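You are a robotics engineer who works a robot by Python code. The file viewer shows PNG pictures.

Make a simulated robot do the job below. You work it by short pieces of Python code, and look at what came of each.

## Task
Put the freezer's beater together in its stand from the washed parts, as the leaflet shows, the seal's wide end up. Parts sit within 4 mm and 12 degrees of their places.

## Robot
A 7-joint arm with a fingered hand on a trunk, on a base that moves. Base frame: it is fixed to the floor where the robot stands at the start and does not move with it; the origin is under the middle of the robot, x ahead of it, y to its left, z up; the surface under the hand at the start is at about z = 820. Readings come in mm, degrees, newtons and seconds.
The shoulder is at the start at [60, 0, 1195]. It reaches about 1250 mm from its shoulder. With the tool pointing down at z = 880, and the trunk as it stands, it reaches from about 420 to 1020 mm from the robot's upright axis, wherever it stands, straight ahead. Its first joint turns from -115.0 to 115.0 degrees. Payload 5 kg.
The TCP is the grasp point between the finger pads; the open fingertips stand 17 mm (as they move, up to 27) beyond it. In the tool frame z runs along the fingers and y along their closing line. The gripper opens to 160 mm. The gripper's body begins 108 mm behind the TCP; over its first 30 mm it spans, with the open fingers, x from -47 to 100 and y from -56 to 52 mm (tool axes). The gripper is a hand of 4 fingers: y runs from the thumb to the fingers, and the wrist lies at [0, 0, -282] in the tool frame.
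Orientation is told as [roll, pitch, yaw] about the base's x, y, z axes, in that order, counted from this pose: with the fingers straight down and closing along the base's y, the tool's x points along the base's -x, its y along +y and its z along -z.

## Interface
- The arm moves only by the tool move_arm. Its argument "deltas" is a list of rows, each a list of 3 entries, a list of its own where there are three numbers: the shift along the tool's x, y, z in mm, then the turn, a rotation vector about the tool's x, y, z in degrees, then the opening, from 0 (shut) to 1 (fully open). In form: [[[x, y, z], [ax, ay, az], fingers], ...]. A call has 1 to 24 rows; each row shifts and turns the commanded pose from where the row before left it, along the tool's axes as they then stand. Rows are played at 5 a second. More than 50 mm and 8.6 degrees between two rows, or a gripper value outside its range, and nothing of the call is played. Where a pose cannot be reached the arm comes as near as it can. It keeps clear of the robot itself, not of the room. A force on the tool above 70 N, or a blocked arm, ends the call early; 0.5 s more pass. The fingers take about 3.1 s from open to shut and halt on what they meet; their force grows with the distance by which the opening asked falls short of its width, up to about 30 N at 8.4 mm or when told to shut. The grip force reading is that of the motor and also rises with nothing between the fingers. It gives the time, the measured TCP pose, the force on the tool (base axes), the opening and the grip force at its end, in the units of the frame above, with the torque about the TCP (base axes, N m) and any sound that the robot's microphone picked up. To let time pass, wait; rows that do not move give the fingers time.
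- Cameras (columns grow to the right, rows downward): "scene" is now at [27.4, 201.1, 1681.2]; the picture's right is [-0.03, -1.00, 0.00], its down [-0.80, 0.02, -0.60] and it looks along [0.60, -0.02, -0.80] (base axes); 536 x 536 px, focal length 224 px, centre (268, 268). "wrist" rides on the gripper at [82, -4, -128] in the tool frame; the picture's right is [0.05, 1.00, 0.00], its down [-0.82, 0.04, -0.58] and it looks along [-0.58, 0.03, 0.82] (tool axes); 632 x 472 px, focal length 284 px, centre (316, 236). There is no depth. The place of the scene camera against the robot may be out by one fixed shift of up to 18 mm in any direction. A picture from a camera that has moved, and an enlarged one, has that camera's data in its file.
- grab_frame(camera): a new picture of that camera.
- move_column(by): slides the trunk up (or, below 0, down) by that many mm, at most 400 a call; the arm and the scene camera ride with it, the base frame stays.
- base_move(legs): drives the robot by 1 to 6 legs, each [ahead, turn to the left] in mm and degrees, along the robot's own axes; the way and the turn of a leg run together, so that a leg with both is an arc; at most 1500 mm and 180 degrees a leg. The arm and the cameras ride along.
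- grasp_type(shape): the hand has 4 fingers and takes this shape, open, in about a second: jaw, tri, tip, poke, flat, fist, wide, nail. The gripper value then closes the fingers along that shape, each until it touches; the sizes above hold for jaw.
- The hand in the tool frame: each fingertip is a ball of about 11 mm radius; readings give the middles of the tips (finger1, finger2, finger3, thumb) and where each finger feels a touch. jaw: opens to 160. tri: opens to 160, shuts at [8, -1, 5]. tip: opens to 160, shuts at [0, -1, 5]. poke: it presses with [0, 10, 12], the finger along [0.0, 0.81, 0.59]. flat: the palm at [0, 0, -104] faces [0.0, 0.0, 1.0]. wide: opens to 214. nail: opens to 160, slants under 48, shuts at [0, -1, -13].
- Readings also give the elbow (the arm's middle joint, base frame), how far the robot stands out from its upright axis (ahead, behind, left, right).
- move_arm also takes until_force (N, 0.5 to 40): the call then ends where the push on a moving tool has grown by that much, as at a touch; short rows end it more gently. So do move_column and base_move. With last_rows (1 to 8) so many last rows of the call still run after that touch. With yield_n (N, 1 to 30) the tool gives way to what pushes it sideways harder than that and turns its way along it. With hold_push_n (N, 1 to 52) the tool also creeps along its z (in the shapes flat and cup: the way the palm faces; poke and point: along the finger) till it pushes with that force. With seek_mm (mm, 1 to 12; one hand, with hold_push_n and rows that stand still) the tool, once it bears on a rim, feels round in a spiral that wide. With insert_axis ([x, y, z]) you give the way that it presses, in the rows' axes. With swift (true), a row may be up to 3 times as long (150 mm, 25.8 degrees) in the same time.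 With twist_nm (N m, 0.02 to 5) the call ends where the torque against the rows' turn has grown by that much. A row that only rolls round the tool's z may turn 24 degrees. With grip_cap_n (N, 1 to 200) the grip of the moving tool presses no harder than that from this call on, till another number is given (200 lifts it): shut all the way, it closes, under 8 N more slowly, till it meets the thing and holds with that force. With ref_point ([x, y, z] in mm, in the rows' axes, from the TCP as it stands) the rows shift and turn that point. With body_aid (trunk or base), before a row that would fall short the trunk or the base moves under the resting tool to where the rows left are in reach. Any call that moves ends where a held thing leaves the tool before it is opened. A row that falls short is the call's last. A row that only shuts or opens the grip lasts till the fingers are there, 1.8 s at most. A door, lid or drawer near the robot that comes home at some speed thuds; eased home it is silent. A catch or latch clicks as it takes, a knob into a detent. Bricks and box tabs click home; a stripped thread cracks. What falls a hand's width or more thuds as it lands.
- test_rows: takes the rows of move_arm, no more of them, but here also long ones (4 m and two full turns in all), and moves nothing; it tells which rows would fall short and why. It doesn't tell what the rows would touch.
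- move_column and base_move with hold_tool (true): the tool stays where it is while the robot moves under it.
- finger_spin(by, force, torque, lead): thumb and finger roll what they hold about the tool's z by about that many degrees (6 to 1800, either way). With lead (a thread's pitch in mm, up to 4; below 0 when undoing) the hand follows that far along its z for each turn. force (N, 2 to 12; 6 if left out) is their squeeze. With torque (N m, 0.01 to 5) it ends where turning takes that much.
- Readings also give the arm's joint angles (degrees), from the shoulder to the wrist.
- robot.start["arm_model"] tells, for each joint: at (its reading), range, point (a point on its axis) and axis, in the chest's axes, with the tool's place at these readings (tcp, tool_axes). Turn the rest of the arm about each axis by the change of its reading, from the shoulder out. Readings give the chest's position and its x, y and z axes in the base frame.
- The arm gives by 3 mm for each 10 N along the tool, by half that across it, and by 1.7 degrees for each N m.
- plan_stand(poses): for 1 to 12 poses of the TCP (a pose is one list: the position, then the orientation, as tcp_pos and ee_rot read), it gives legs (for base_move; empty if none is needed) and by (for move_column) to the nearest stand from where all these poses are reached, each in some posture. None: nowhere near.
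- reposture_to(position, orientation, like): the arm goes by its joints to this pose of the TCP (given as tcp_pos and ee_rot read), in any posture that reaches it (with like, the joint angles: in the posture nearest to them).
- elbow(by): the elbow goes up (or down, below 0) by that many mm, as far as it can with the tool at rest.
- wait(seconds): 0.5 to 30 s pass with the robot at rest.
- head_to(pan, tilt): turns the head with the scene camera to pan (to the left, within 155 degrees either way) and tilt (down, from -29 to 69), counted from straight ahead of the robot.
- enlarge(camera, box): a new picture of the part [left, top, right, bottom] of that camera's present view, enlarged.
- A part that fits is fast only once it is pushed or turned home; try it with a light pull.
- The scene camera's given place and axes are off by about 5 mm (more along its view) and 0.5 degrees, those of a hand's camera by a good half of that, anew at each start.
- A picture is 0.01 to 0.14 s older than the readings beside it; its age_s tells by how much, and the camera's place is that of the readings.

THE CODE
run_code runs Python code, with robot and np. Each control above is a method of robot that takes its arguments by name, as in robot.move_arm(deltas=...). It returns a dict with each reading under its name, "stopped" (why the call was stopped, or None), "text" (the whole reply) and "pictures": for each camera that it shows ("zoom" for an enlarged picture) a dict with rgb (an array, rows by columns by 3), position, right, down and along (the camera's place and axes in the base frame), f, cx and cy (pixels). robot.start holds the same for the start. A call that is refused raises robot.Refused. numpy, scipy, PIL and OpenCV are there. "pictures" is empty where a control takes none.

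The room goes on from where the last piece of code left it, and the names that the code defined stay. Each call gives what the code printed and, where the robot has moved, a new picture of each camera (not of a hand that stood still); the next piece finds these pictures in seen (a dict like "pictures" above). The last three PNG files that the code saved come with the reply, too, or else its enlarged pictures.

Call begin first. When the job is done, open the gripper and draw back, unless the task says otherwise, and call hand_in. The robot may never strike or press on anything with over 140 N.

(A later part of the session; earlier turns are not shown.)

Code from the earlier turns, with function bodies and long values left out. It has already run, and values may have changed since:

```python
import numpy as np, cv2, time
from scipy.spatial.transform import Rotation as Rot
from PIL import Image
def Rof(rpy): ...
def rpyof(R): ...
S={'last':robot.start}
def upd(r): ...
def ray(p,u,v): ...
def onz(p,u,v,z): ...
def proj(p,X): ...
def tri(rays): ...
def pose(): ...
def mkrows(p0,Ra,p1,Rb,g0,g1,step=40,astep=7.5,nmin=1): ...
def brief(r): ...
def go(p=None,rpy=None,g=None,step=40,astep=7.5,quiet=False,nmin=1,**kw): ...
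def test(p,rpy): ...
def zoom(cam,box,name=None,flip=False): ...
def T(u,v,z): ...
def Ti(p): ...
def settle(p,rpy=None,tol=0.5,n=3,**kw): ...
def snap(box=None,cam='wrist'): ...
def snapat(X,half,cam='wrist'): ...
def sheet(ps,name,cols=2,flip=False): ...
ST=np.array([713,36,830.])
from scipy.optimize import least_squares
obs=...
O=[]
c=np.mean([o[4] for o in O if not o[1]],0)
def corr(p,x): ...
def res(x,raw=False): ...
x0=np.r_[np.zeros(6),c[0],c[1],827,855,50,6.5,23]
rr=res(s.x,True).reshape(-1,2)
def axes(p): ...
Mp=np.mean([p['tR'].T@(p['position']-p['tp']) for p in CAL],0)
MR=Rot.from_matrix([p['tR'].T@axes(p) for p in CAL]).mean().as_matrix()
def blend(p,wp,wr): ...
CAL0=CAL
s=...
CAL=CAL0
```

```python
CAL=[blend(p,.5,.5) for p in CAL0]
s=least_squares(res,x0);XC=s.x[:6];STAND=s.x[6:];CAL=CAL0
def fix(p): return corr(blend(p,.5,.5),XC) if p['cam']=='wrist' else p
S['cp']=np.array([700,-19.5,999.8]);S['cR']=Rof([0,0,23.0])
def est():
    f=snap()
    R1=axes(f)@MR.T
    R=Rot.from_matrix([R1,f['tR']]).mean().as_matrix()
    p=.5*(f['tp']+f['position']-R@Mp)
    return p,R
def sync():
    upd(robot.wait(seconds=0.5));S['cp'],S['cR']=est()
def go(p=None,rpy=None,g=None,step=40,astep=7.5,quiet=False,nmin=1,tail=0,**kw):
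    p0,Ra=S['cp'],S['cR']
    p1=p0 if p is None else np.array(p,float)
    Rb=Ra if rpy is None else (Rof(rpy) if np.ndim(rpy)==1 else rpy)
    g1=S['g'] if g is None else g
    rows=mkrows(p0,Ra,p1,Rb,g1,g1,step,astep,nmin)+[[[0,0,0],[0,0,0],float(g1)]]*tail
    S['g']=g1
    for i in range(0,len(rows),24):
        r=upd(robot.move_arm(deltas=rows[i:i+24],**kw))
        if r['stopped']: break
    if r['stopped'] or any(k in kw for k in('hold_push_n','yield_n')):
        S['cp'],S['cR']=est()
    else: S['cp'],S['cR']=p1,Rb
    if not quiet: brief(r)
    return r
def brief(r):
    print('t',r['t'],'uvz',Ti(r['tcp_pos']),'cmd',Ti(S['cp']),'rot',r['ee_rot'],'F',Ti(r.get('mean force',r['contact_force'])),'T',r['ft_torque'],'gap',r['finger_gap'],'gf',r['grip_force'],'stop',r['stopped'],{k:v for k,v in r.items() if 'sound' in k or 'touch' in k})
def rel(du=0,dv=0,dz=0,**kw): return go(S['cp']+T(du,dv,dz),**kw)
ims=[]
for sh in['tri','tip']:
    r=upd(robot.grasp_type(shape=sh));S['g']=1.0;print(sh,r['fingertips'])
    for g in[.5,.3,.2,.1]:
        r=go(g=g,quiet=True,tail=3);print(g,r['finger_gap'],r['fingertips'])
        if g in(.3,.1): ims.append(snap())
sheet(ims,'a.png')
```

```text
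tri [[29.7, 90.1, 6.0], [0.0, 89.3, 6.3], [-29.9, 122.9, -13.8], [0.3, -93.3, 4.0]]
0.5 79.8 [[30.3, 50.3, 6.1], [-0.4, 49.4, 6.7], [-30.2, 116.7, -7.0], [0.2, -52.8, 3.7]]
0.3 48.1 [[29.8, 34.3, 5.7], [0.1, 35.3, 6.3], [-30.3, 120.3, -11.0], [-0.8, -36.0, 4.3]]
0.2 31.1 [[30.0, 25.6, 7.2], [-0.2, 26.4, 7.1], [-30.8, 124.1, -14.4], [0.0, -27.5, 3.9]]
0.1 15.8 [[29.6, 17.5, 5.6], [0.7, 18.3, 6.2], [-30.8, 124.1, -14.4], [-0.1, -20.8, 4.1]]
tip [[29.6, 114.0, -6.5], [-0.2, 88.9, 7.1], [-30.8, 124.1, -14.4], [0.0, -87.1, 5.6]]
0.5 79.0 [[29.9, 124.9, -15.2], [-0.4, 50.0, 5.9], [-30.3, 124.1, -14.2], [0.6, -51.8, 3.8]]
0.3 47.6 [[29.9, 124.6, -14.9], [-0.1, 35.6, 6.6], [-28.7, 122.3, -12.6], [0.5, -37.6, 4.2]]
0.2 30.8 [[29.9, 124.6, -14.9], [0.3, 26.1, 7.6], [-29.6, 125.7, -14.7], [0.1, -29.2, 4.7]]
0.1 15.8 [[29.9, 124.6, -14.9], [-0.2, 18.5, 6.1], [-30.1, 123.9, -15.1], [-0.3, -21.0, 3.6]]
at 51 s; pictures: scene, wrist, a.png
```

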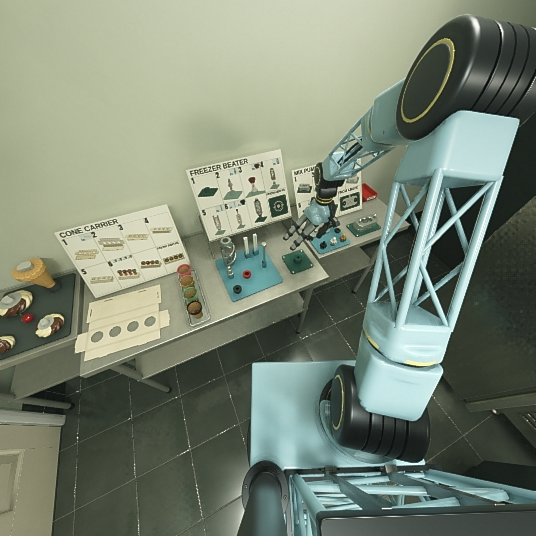

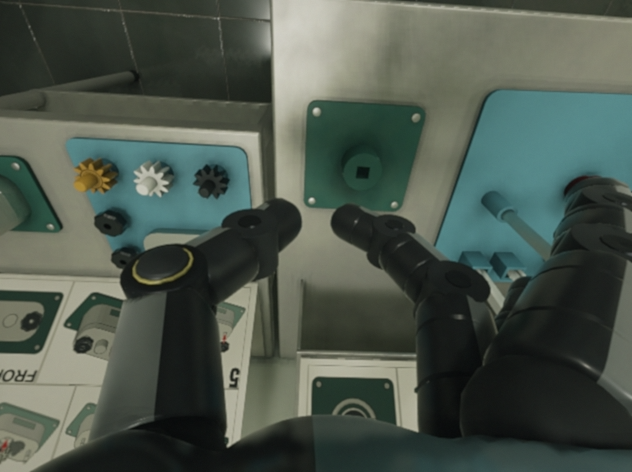

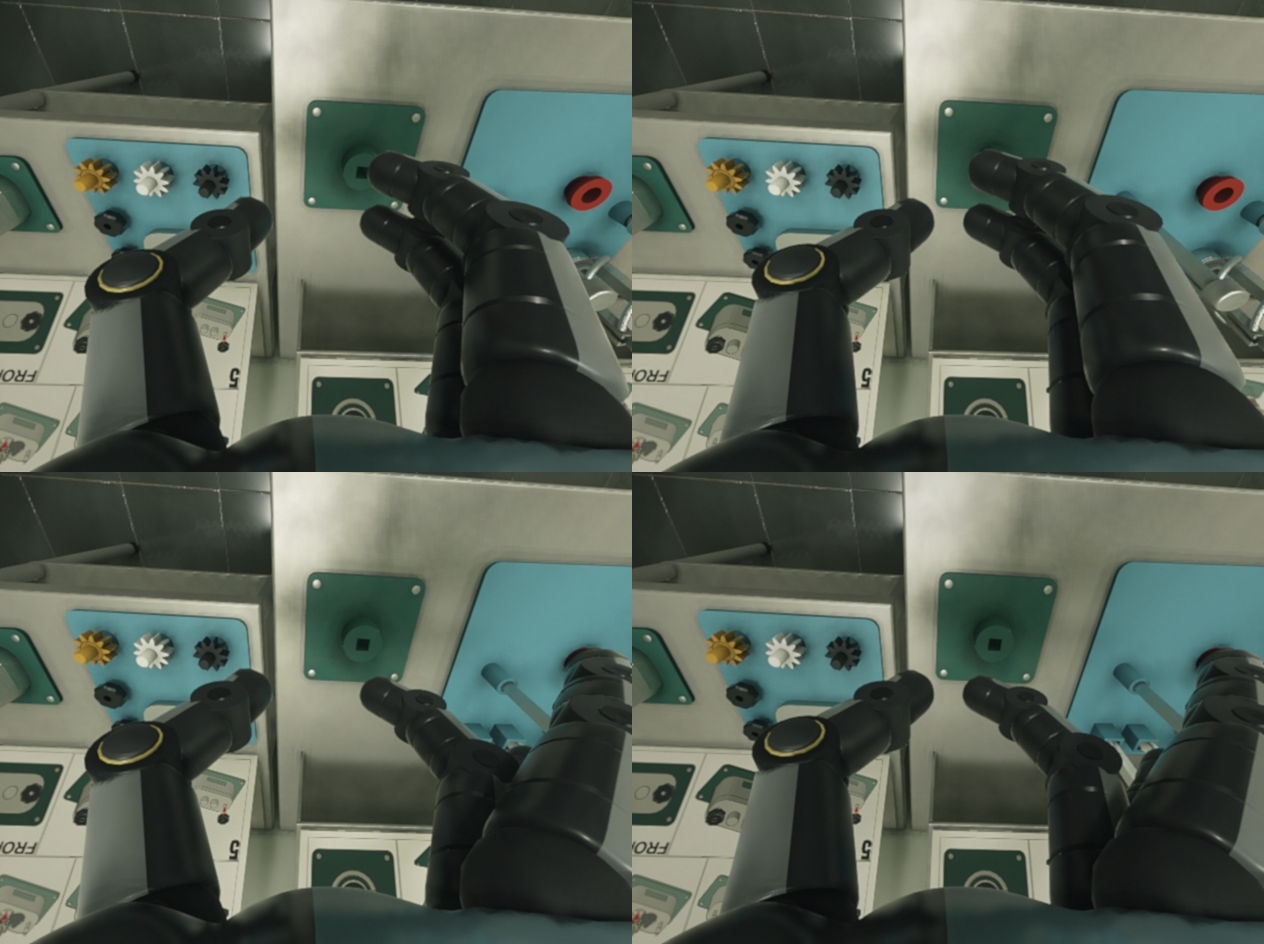

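```python
M=[]
go(T(660,-100,1030),[0,0,23],g=0.5)
for p,rpy in [(T(660,40,1000),[0,0,23]),(T(760,50,1030),[0,0,23]),(T(720,40,1030),[0,0,-30]),(T(720,30,1030),[0,0,75])]:
    go(p,rpy);upd(robot.wait(seconds=1));M.append(dict(full=snap(),shaft=snapat(T(715,80,860),50),seal=snapat(T(695,10,835),50),cap=snapat(T(638,78,835),50)))
sheet([m['full'] for m in M],'a.png');sheet([m['shaft'] for m in M],'b.png')
```

```text
t 52.3 uvz [ 656.71  -99.29 1031.5 ] cmd [ 660. -100. 1030.] rot [-0.2, -0.3, 23.0] F [-0.33 -0.51  0.1 ] T [0.02, 0.01, -0.01] gap 78.8 gf 0.1 stop None {}
t 53.6 uvz [ 660.83   38.89 1001.9 ] cmd [ 660.   40. 1000.] rot [-0.2, -0.2, 23.0] F [-0.58 -0.08  0.8 ] T [0.02, 0.02, 0.0] gap 79.1 gf 0.0 stop None {}
t 55.7 uvz [ 757.8   50.3 1031.1] cmd [ 760.   50. 1030.] rot [0.0, -0.1, 23.1] F [ 0.68 -0.18  0.2 ] T [0.02, -0.03, 0.04] gap 79.1 gf 0.1 stop None {}
t 58.8 uvz [ 718.57   40.56 1030.6 ] cmd [ 720.   40. 1030.] rot [0.4, -0.3, -30.1] F [-0.21 -0.24  0.5 ] T [-0.03, 0.02, 0.04] gap 79.1 gf 0.0 stop None {}
t 63.2 uvz [ 718.7    29.09 1030.4 ] cmd [ 720.   30. 1030.] rot [-0.1, -0.2, 75.0] F [-0.22 -0.01 -0.4 ] T [0.04, -0.03, 0.01] gap 79.1 gf 0.0 stop None {}
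at 64 s; pictures: scene, wrist, a.png, b.png
```

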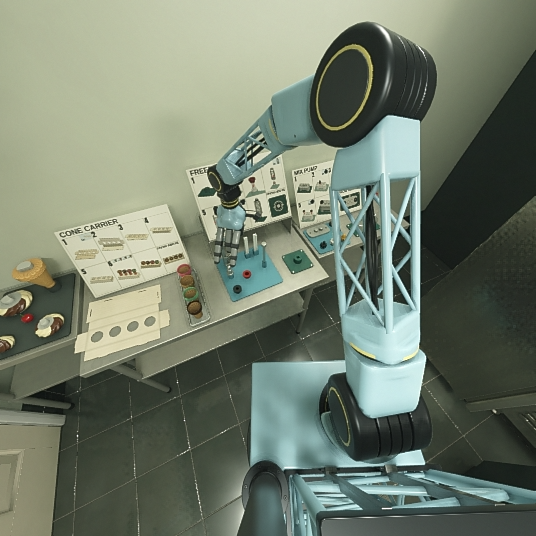

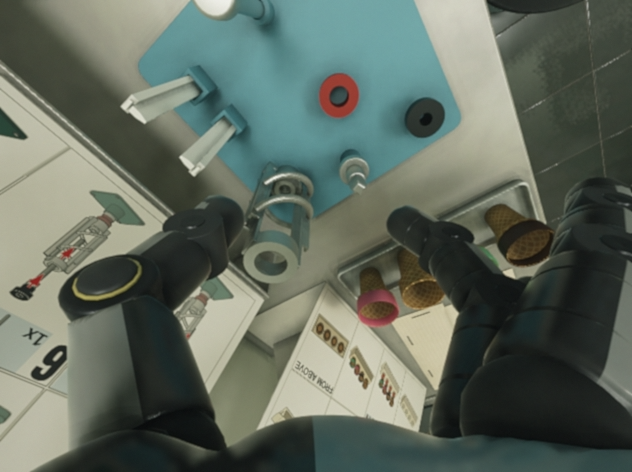

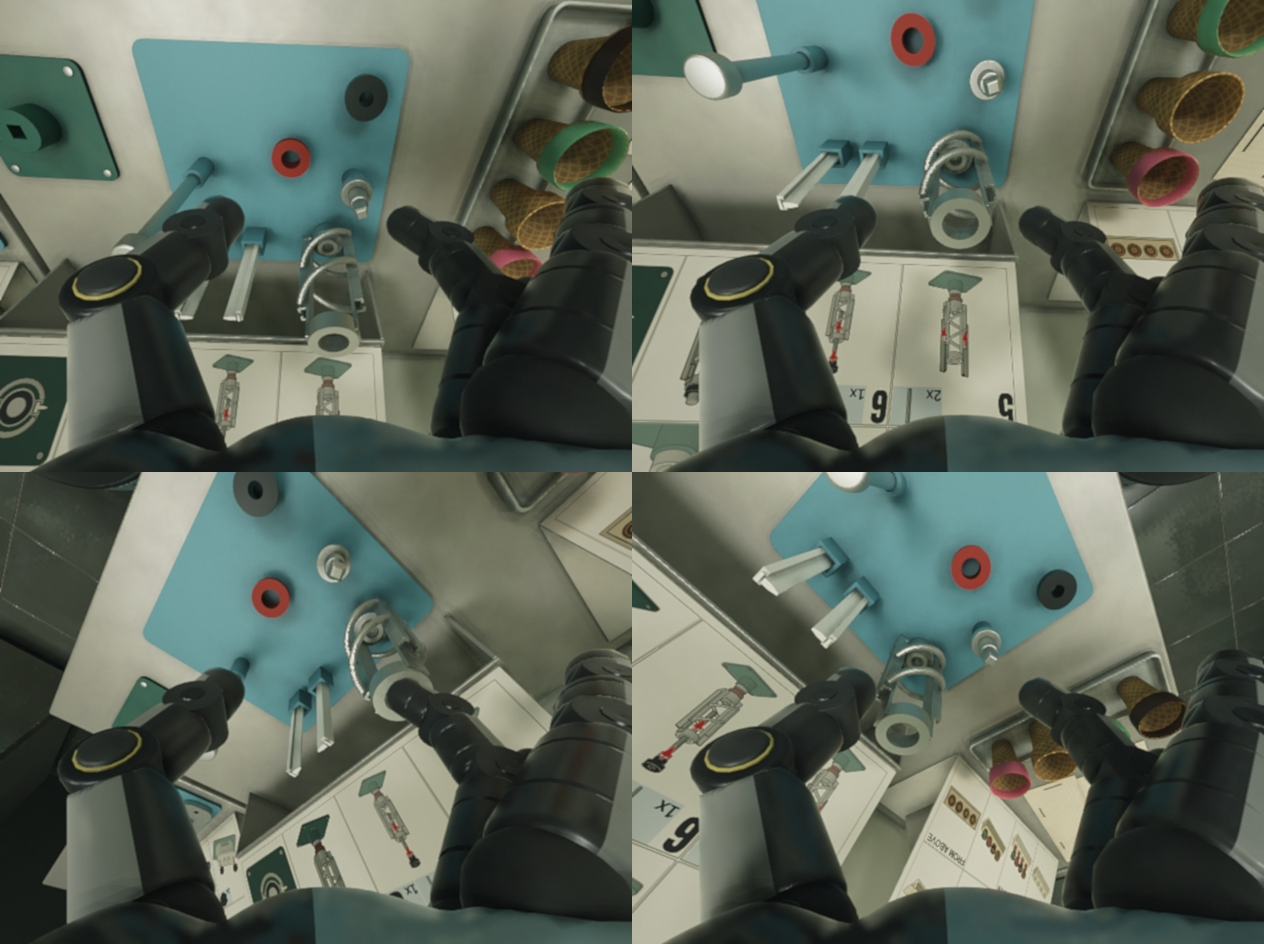

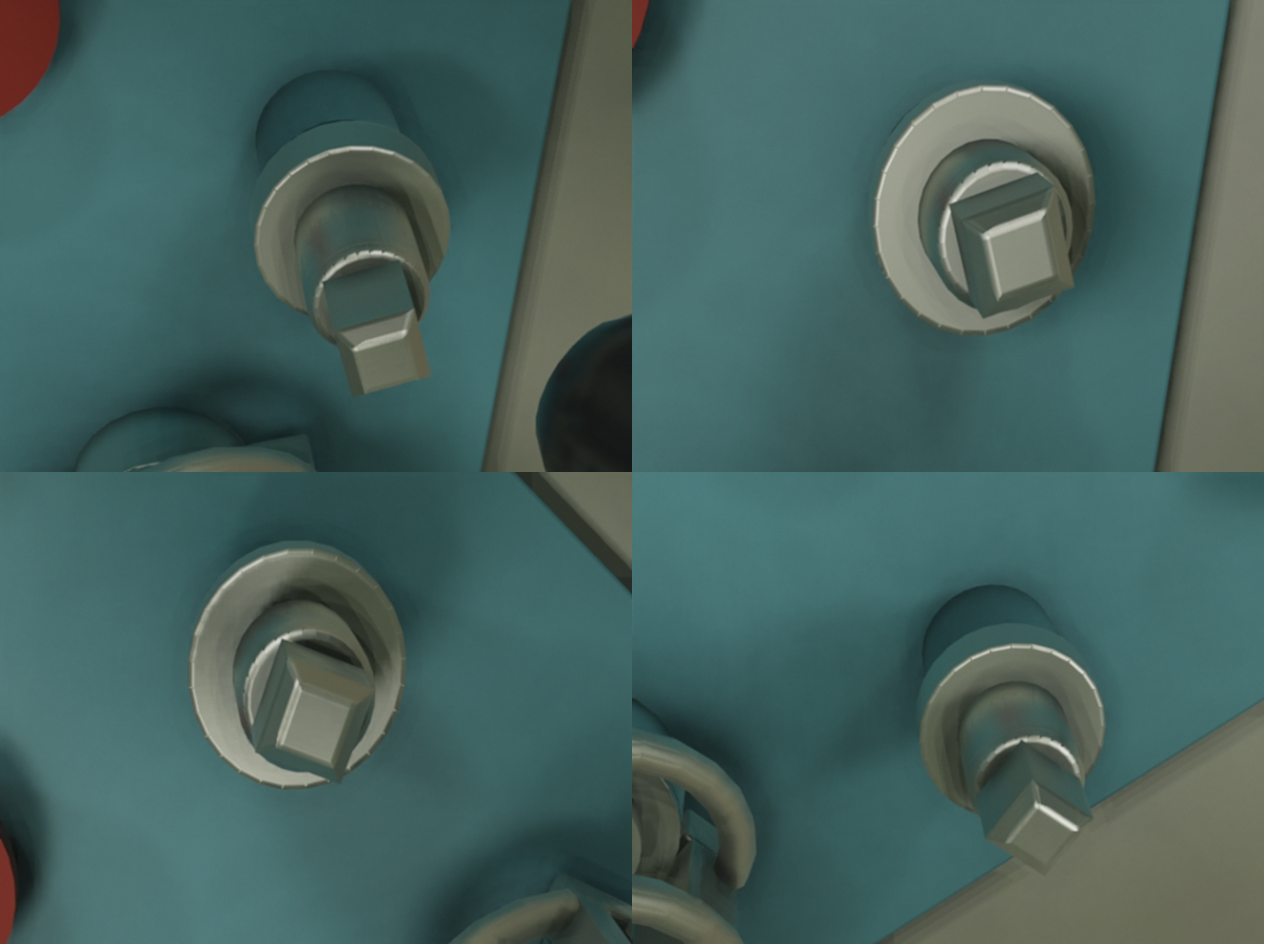

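```python
def tr(name,l):
    X,e=tri([ray(fix(p),u,v) for p,u,v in l]);print(name,Ti(X),np.array(e));return X
def off(k,u,v): return u-(k%2)*632,v-(k//2)*472
def trs(name,key,l): return tr(name,[(M[k][key],*off(k,*uv)) for k,uv in enumerate(l) if uv])
top=trs('shaft top','shaft',[(386,360),(1021,251),(315,727),(1038,836)])
col=trs('collar top','shaft',[(352,232),(985,210),(298,668),(1013,732)])
seal=trs('seal top','full',[(291,159),(914,40),(271,598),(971,568)])
cap=trs('cap top','full',[(366,99),None,(255,491),(1058,591)])
cage=trs('cage top','full',[(331,341),(960,221),None,(902,736)])
pin=trs('pin top','full',[None,(707,78),None,None] if 0 else [(128,247),(707,78),None,None])
b1=trs('bL top','full',[(233,317),None,(325,746),(822,637)])
b2=trs('bR top','full',[(186,317),(786,203),(293,772),(762,577)])
for k,cs in {1:[(950,204),(1040,174),(1074,287),(983,318)],2:[(286,640),(374,686),(339,780),(254,738)]}.items():
    P=np.array([Ti(onz(fix(M[k]['shaft']),*off(k,*c),top[2]-4)) for c in cs]);print(P)
    d=np.roll(P,-1,0)-P;print(np.linalg.norm(d,axis=1),np.degrees(np.arctan2(d[:,1],d[:,0]))%90)
for k,cs in {1:[(984,234),(1045,212),(1060,270),(1000,292)]}.items():
    P=np.array([Ti(onz(fix(M[k]['shaft']),*off(k,*c),top[2])) for c in cs]);print(P)
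    d=np.roll(P,-1,0)-P;print(np.linalg.norm(d,axis=1),np.degrees(np.arctan2(d[:,1],d[:,0]))%90)
sheet([m['seal'] for m in M],'a.png');sheet([m['cap'] for m in M],'b.png')
```

```text
shaft top [706.14  84.4  911.12] [0.33 0.4  0.32 0.44]
collar top [706.02  84.8  870.73] [0.42 0.59 0.6  0.87]
seal top [680.48  15.95 849.21] [0.88 0.18 0.66 1.29]
cap top [619.09  81.88 859.74] [0.34 0.58 0.91]
cage top [782.35  59.95 991.83] [1.05 0.98 1.31]
pin top [702.64 -88.82 977.13] [0.8 0.8]
bL top [789.75 -28.25 963.85] [0.61 0.83 0.96]
bR top [789.24 -74.2  964.96] [3.76 0.07 0.72 3.09]
[[701.98  74.93 907.12]
 [698.06  85.69 907.12]
 [710.42  92.07 907.12]
 [714.7   80.88 907.12]]
[11.46 13.9  11.98 14.05] [20.01 27.27 20.95 25.07]
[[697.33  89.37 907.12]
 [709.5   92.78 907.12]
 [713.79  81.68 907.12]
 [701.84  78.23 907.12]]
[12.64 11.9  12.44 12.02] [15.64 21.15 16.1  22.05]
[[704.58  79.11 911.12]
 [701.73  86.32 911.12]
 [708.03  89.23 911.12]
 [710.96  82.04 911.12]]
[7.75 6.94 7.76 7.02] [21.53 24.83 22.14 24.72]
at 64 s; pictures: a.png, b.png
```

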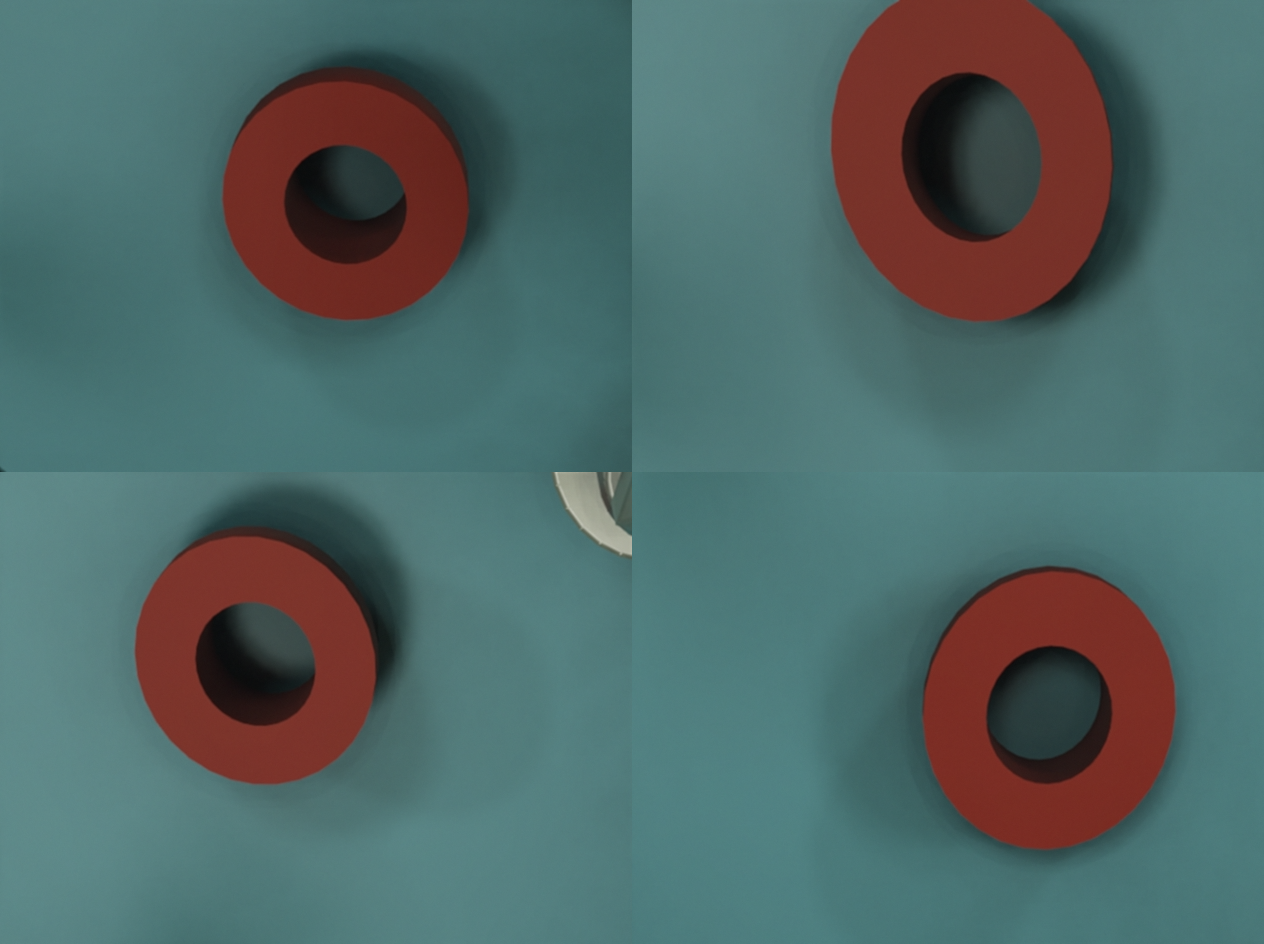

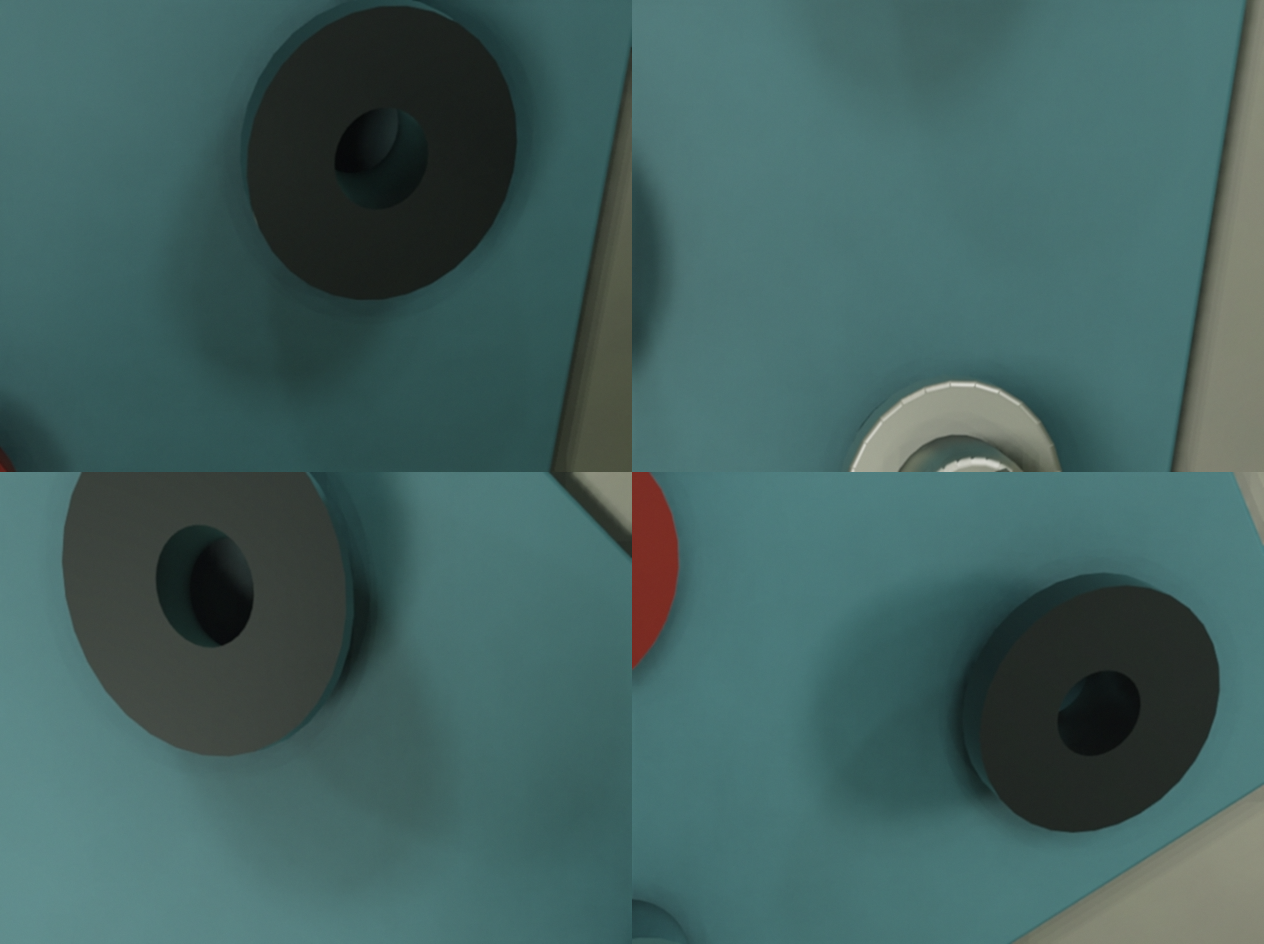

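```python
trs('pink','full',[None,(1163,177),None,(1010,777)])
trs('plain','full',[(531,220),(1199,107),None,None])
trs('green','full',[(583,156),None,None,None]) if 0 else None
print(Ti(onz(fix(M[0]['full']),583,156,900)),Ti(onz(fix(M[0]['full']),538,165,900)))
trs('leaf corner','full',[(384,343),(1016,255),(502,665),(897,770)])
tr('matcorner',[(M[0]['full'],375,260),(M[1]['full'],1003-632,185)])
def circ(c,r,n=40): 
    a=np.linspace(0,2*np.pi,n);return np.array(c)+np.stack([r*np.cos(a),r*np.sin(a),0*a],1)
def sq(c,a,b,yaw):
    R=Rot.from_euler('z',yaw,degrees=True).as_matrix()
    return np.array(c)+np.array([[a,b,0],[-a,b,0],[-a,-b,0],[a,-b,0],[a,b,0]])@R.T
def ov(p,curves,q=None,col=(255,255,0)):
    q=q or fix(p);im=np.ascontiguousarray(p['rgb'] if isinstance(p,dict) else p).copy()
    for c in curves:
        pts=proj(q,c);cv2.polylines(im,[np.round((pts-0.5)*16).astype(np.int32)],False,col,1,cv2.LINE_AA,4)
    return im
def shaftm(u,v,zt,yaw):
    return [sq(T(u,v,zt),3.7,3.7,yaw),sq(T(u,v,zt-4),6,6,yaw),sq(T(u,v,zt-20),6,6,yaw),circ(T(u,v,zt-20),8.5),circ(T(u,v,zt-40),8.5),circ(T(u,v,zt-40),14),circ(T(u,v,zt-48),14)]
sheet([ov(m['shaft'],shaftm(706.1,84.5,911,43)) for m in M],'a.png')
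```

```text
pink [783.73 283.71 877.15] [2.13 2.13]
plain [713.73 261.96 895.97] [4.31 4.31]
[646.16 264.69 900.  ] [655.96 230.68 900.  ]
leaf corner [853.3  125.69 943.14] [1.63 3.64 3.44 0.66]
matcorner [824.3  127.87 833.87] [3.28 3.28]
at 64 s; pictures: a.png
```

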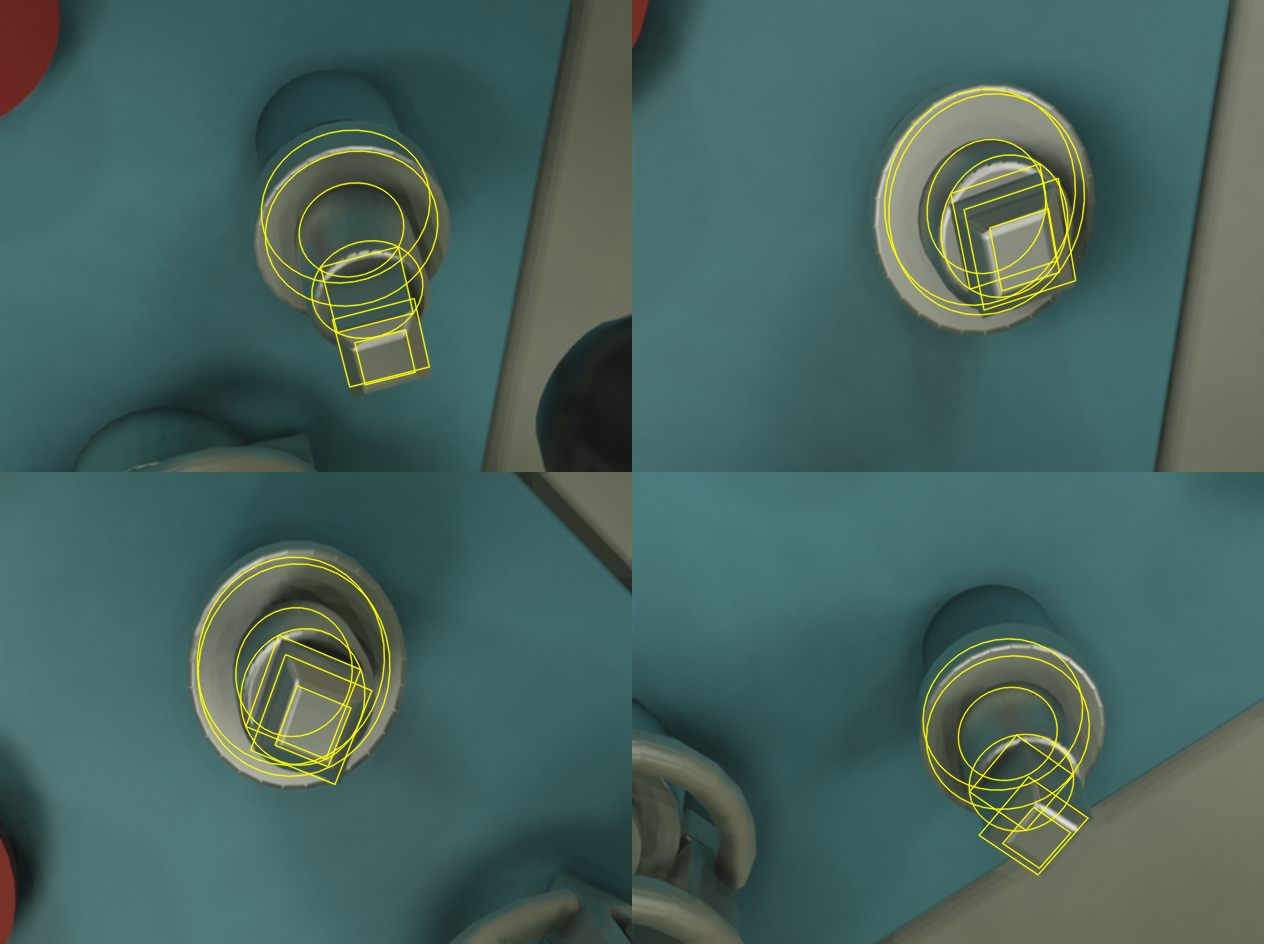

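```python
def tcpfor(X,yaw,o=(0,-1,5)): return np.array(X)-Rof([0,0,yaw])@np.array(o,float)
go(T(690,84,1030),[0,0,43],g=0.22)
go(tcpfor(T(706.1,84.5,935),43),step=20);upd(robot.wait(seconds=1))
p=snapat(T(706,84.5,905),70);print(Ti(est()[0]),S['last']['fingertips'])
def tips(p):
    q=fix(p);out=[]
    P,R=est()
    for t in [S['last']['fingertips'][i] for i in(1,3)]:
        c=P+R@np.array(t);d=c-q['position'];d/=np.linalg.norm(d);a=np.cross(d,[0,0,1]);a/=np.linalg.norm(a);b=np.cross(d,a)
        t=np.linspace(0,6.29,40)[:,None];out.append(c+11*(np.cos(t)*a+np.sin(t)*b))
    return out
def shaftm(u,v,zt,yaw):
    return [sq(T(u,v,zt),3.7,3.7,yaw),sq(T(u,v,zt-4),6,6,yaw),sq(T(u,v,zt-19),6,6,yaw),circ(T(u,v,zt-19),9),circ(T(u,v,zt-40),15.5)]
sheet([p['rgb'],ov(p,shaftm(706.1,84.5,911,43)+tips(p))],'a.png')
```

```text
t 65.7 uvz [ 689.34   83.27 1030.4 ] cmd [ 690.   84. 1030.] rot [-0.3, -0.5, 43.2] F [-0.45 -0.03 -0.1 ] T [-0.03, 0.03, -0.03] gap 31.8 gf 0.0 stop None {}
t 67.3 uvz [704.5  85.2 941.6] cmd [705.76  85.44 940.  ] rot [-0.2, -0.4, 43.3] F [0.49 0.12 0.6 ] T [-0.02, -0.03, -0.01] gap 33.8 gf 0.0 stop None {}
[704.61  85.99 940.39] [[29.5, 122.0, -12.0], [0.5, 27.4, 6.5], [-29.8, 124.7, -15.2], [-0.3, -30.8, 3.7]]
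at 68 s; pictures: scene, wrist, a.png
```

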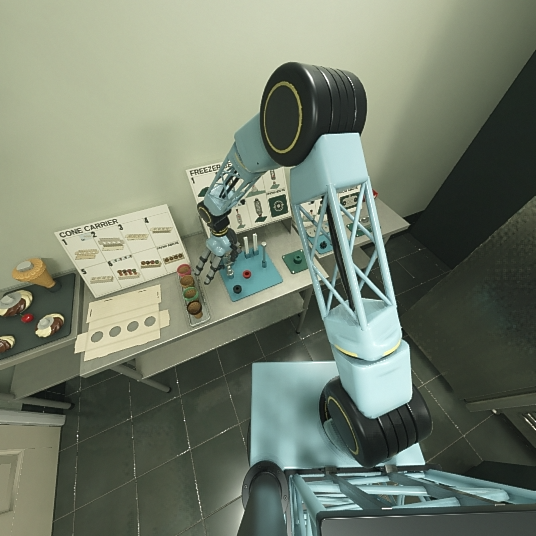

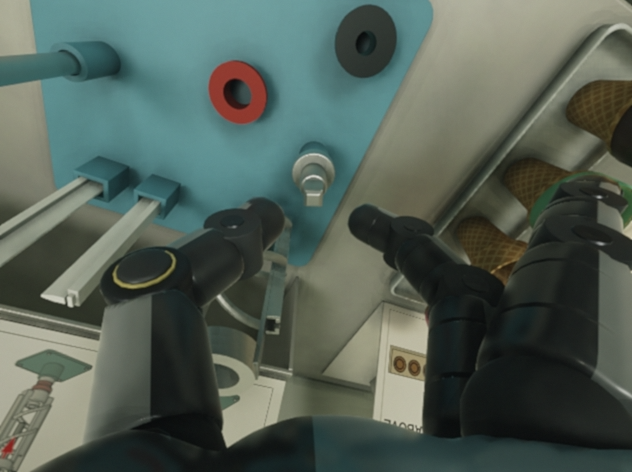

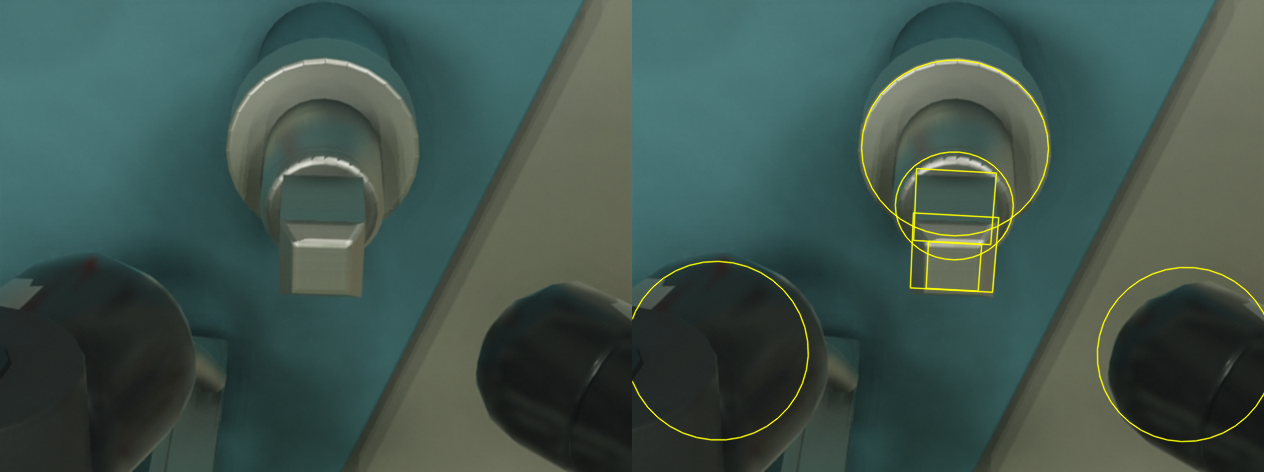

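```python
p=snapat(T(706,84.5,900),40)
Image.fromarray(cv2.resize(p['rgb'],None,fx=2,fy=2,interpolation=cv2.INTER_CUBIC)).save('a.png')
PS=p
```

```text
at 68 s; pictures: a.png
```

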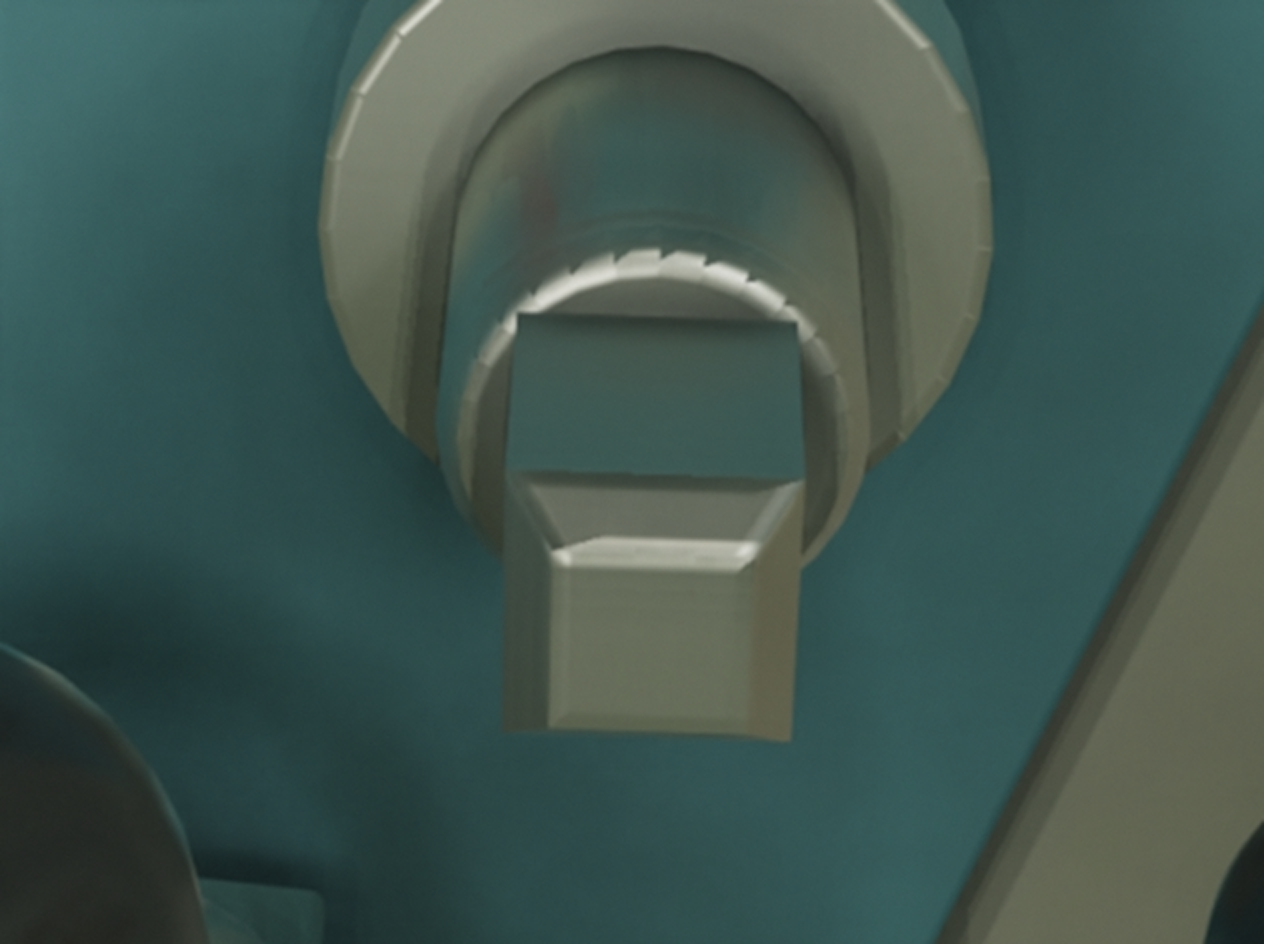

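```python
def poly(p,cs,z,sc=1):
    P=np.array([Ti(onz(fix(p),c[0]/sc,c[1]/sc,z)) for c in cs])
    d=np.roll(P,-1,0)-P;print('centre',P.mean(0),'len',np.linalg.norm(d,axis=1),'ang',np.degrees(np.arctan2(d[:,1],d[:,0]))%90);return P
poly(PS,[(507,470),(804,481),(791,742),(501,732)],906,2)
poly(PS,[(518,313),(797,323)],892,2)
go(tcpfor(T(706.3,84.3,900),44.5),[0,0,44.5],step=8,until_force=5);upd(robot.wait(seconds=.5))
p=snapat(T(706,84.5,900),70);print(Ti(est()[0]))
sheet([p['rgb'],ov(p,shaftm(706.1,84.5,911,44.5)+tips(p))],'a.png')
zoom('scene',[180,225,260,305],'b.png');
```

```text
centre [707.48  85.03 906.  ] len [12.04 12.12 12.21 12.13] ang [21.12 21.74 21.19 20.94]
centre [701.34  82.63 892.  ] len [12. 12.] ang [21.25 21.25]
t 70.1 uvz [705.72  85.77 906.2 ] cmd [705.93  85.23 905.  ] rot [-0.2, -0.3, 44.3] F [ 0.72 -0.09 -1.  ] T [-0.01, -0.01, 0.01] gap 33.8 gf 0.0 stop None {}
[705.76  86.3  905.56]
at 71 s; pictures: scene, wrist, a.png, b.png
```

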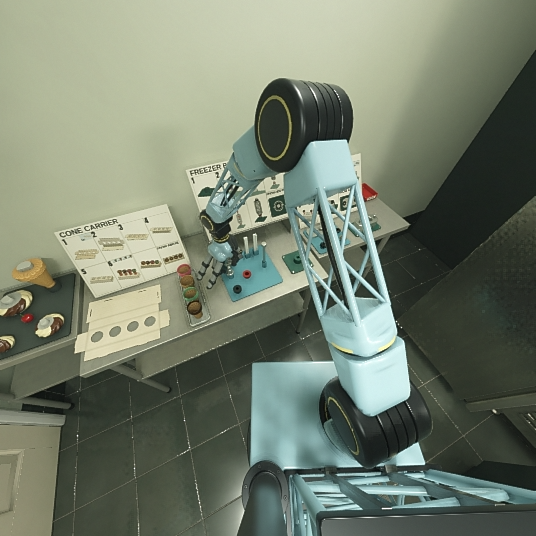

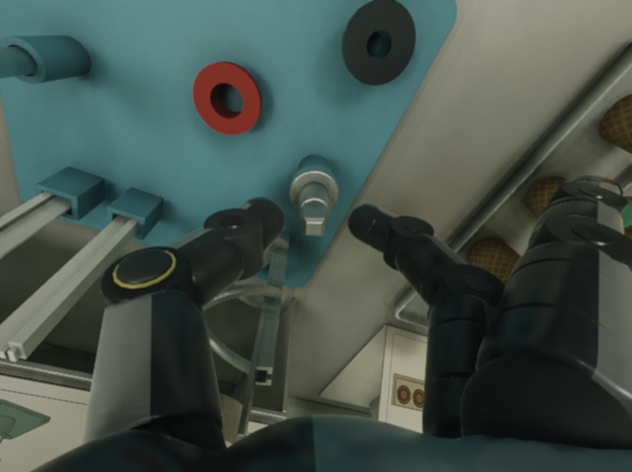

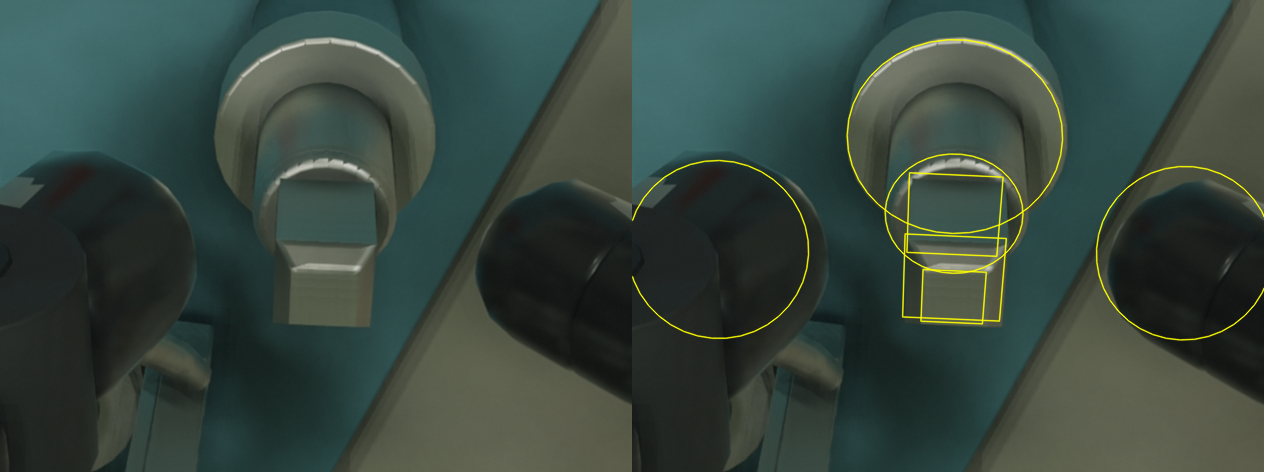

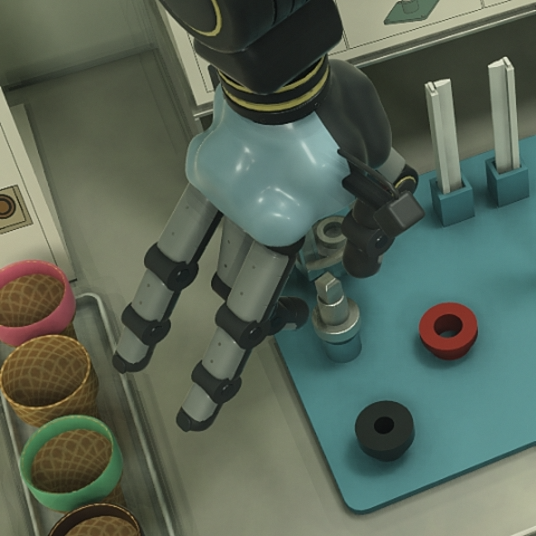

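```python
def trel(x=0,y=0,z=0,**kw): return go(S['cp']+S['cR']@np.array([x,y,z],float),**kw)
trel(0,-1.0,0.3)
go(g=0.11,tail=2)
r=go(g=0,tail=4,grip_cap_n=15)
print(r['text'])
p=snapat(T(706,84.5,900),70)
sheet([p['rgb'],ov(p,shaftm(706.1,84.5,911,44.5)+tips(p))],'a.png')
```

```text
t 71.2 uvz [705.78  85.42 906.7 ] cmd [706.3  84.3 904.7] rot [-0.2, -0.3, 44.3] F [ 0.24 -0.21 -0.2 ] T [-0.03, 0.03, -0.01] gap 33.8 gf 0.0 stop None {}
t 72.9 uvz [705.82  85.51 906.9 ] cmd [706.3  84.3 904.7] rot [-0.2, -0.3, 44.3] F [-0.06  0.01  0.06] T [-0.01, -0.02, -0.05] gap 17.5 gf 0.0 stop None {}
t 74.9 uvz [705.91  85.47 906.3 ] cmd [706.3  84.3 904.7] rot [-0.2, -0.3, 44.3] F [-0.   0.1  0.1] T [0.03, 0.02, -0.05] gap 7.8 gf 15.4 stop None {'touch': [None, [-0.4, 6.1, 6.1], None, [0.5, -6.0, 3.9]]}
t: 74.9
tcp_pos: [616.4, 354.5, 906.3]
ee_rot: [-0.2, -0.3, 44.3]
contact_force: [0.4, -0.1, 0.2]
mean force: [-0.04, 0.09, 0.1]
ft_torque: [0.03, 0.02, -0.05]
finger_gap: 7.8
grip_force: 15.4
shape: tip
fingertips: [[29.5, 95.8, 4.4], [0.0, 13.6, 6.8], [-30.5, 98.0, 3.1], [0.0, -17.0, 3.5]]
touch: [-, [-0.4, 6.1, 6.1], -, [0.5, -6.0, 3.9]]
joint angles: [-19.4, 42.5, 17.4, 104.2, -20.3, 36.0, -85.3]
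elbow: [400.6, 134.5, 1532.0]
joints allow a turn about the tool's z of: [320.0, -120.0]
trunk travel left (down, up): [-550.0, 440.0]
robot x, y, heading: [1.1, -1.2, -0.0]
stands out: [684.0, 310.0, 463.0, 350.0]
chest position: [-0.1, -0.5, 1193.5]
chest axes: [[1.0, 0.0, -0.0002], [0.0, 1.0, -0.0003], [0.0002, 0.0003, 1.0]]
head pan, tilt: [-1.6, 52.8]
at 75 s; pictures: scene, wrist, a.png
```

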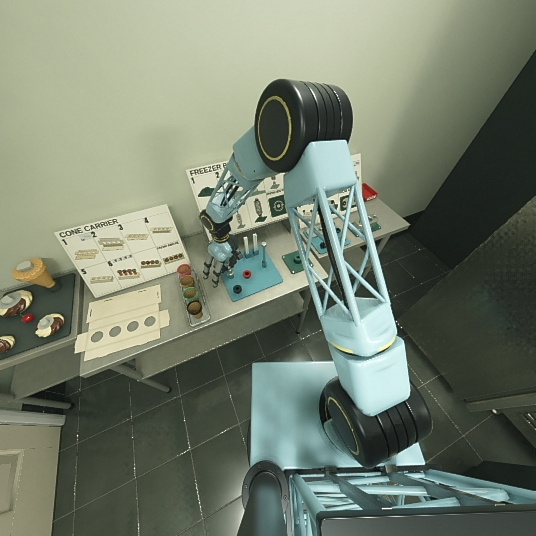

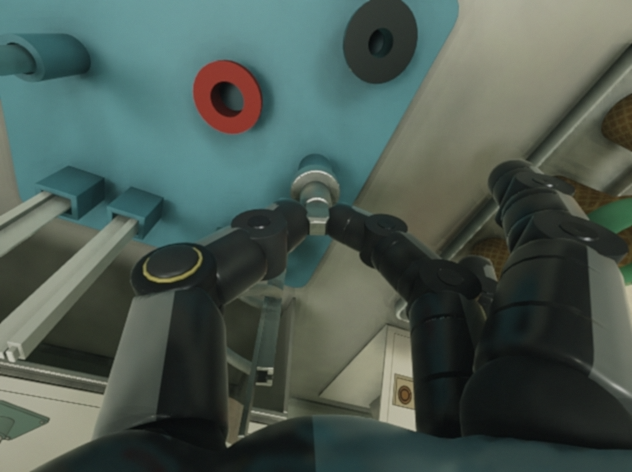

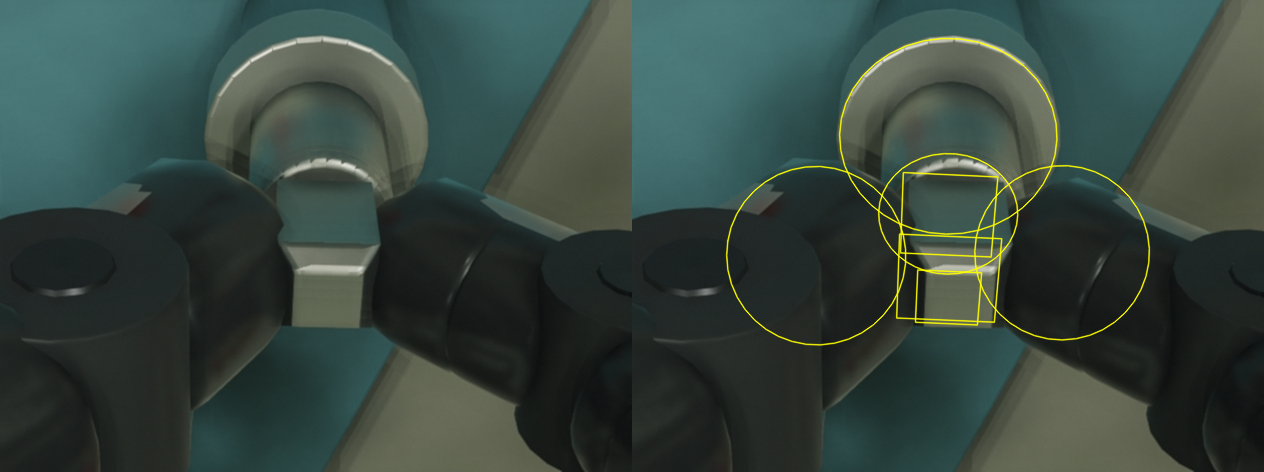

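```python
rel(dz=45,step=8)
rel(du=-40,dz=10,step=15)
r=upd(robot.wait(seconds=.5));brief(r)
P,R=est()
p=snapat(P+R@[0,0,30],60)
Image.fromarray(cv2.resize(p['rgb'],None,fx=2,fy=2,interpolation=cv2.INTER_CUBIC)).save('a.png')
PS=p
z=snapat(P+R@[0,0,30],40,'scene');Image.fromarray(z['rgb']).save('b.png')
```

```text
t 76.5 uvz [704.8   83.88 936.7 ] cmd [705.9   84.14 936.73] rot [-0.1, -0.3, 44.3] F [-0.39 -0.92 -1.  ] T [0.03, -0.02, 0.0] gap 0.2 gf 7.2 stop stopped in row 6: the held thing left the tool; the commanded pose is now the measured one {}
t 77.6 uvz [664.91  84.08 946.4 ] cmd [665.9   84.14 946.73] rot [-0.1, -0.4, 44.3] F [-0.07  0.35  0.  ] T [-0.03, -0.02, 0.02] gap 0.2 gf 14.5 stop None {}
t 78.2 uvz [664.87  83.99 946.6 ] cmd [665.9   84.14 946.73] rot [-0.3, -0.3, 44.3] F [0.09 0.14 0.19] T [-0.02, 0.03, -0.01] gap 0.2 gf 15.1 stop None {}
at 78 s; pictures: scene, wrist, a.png, b.png
```

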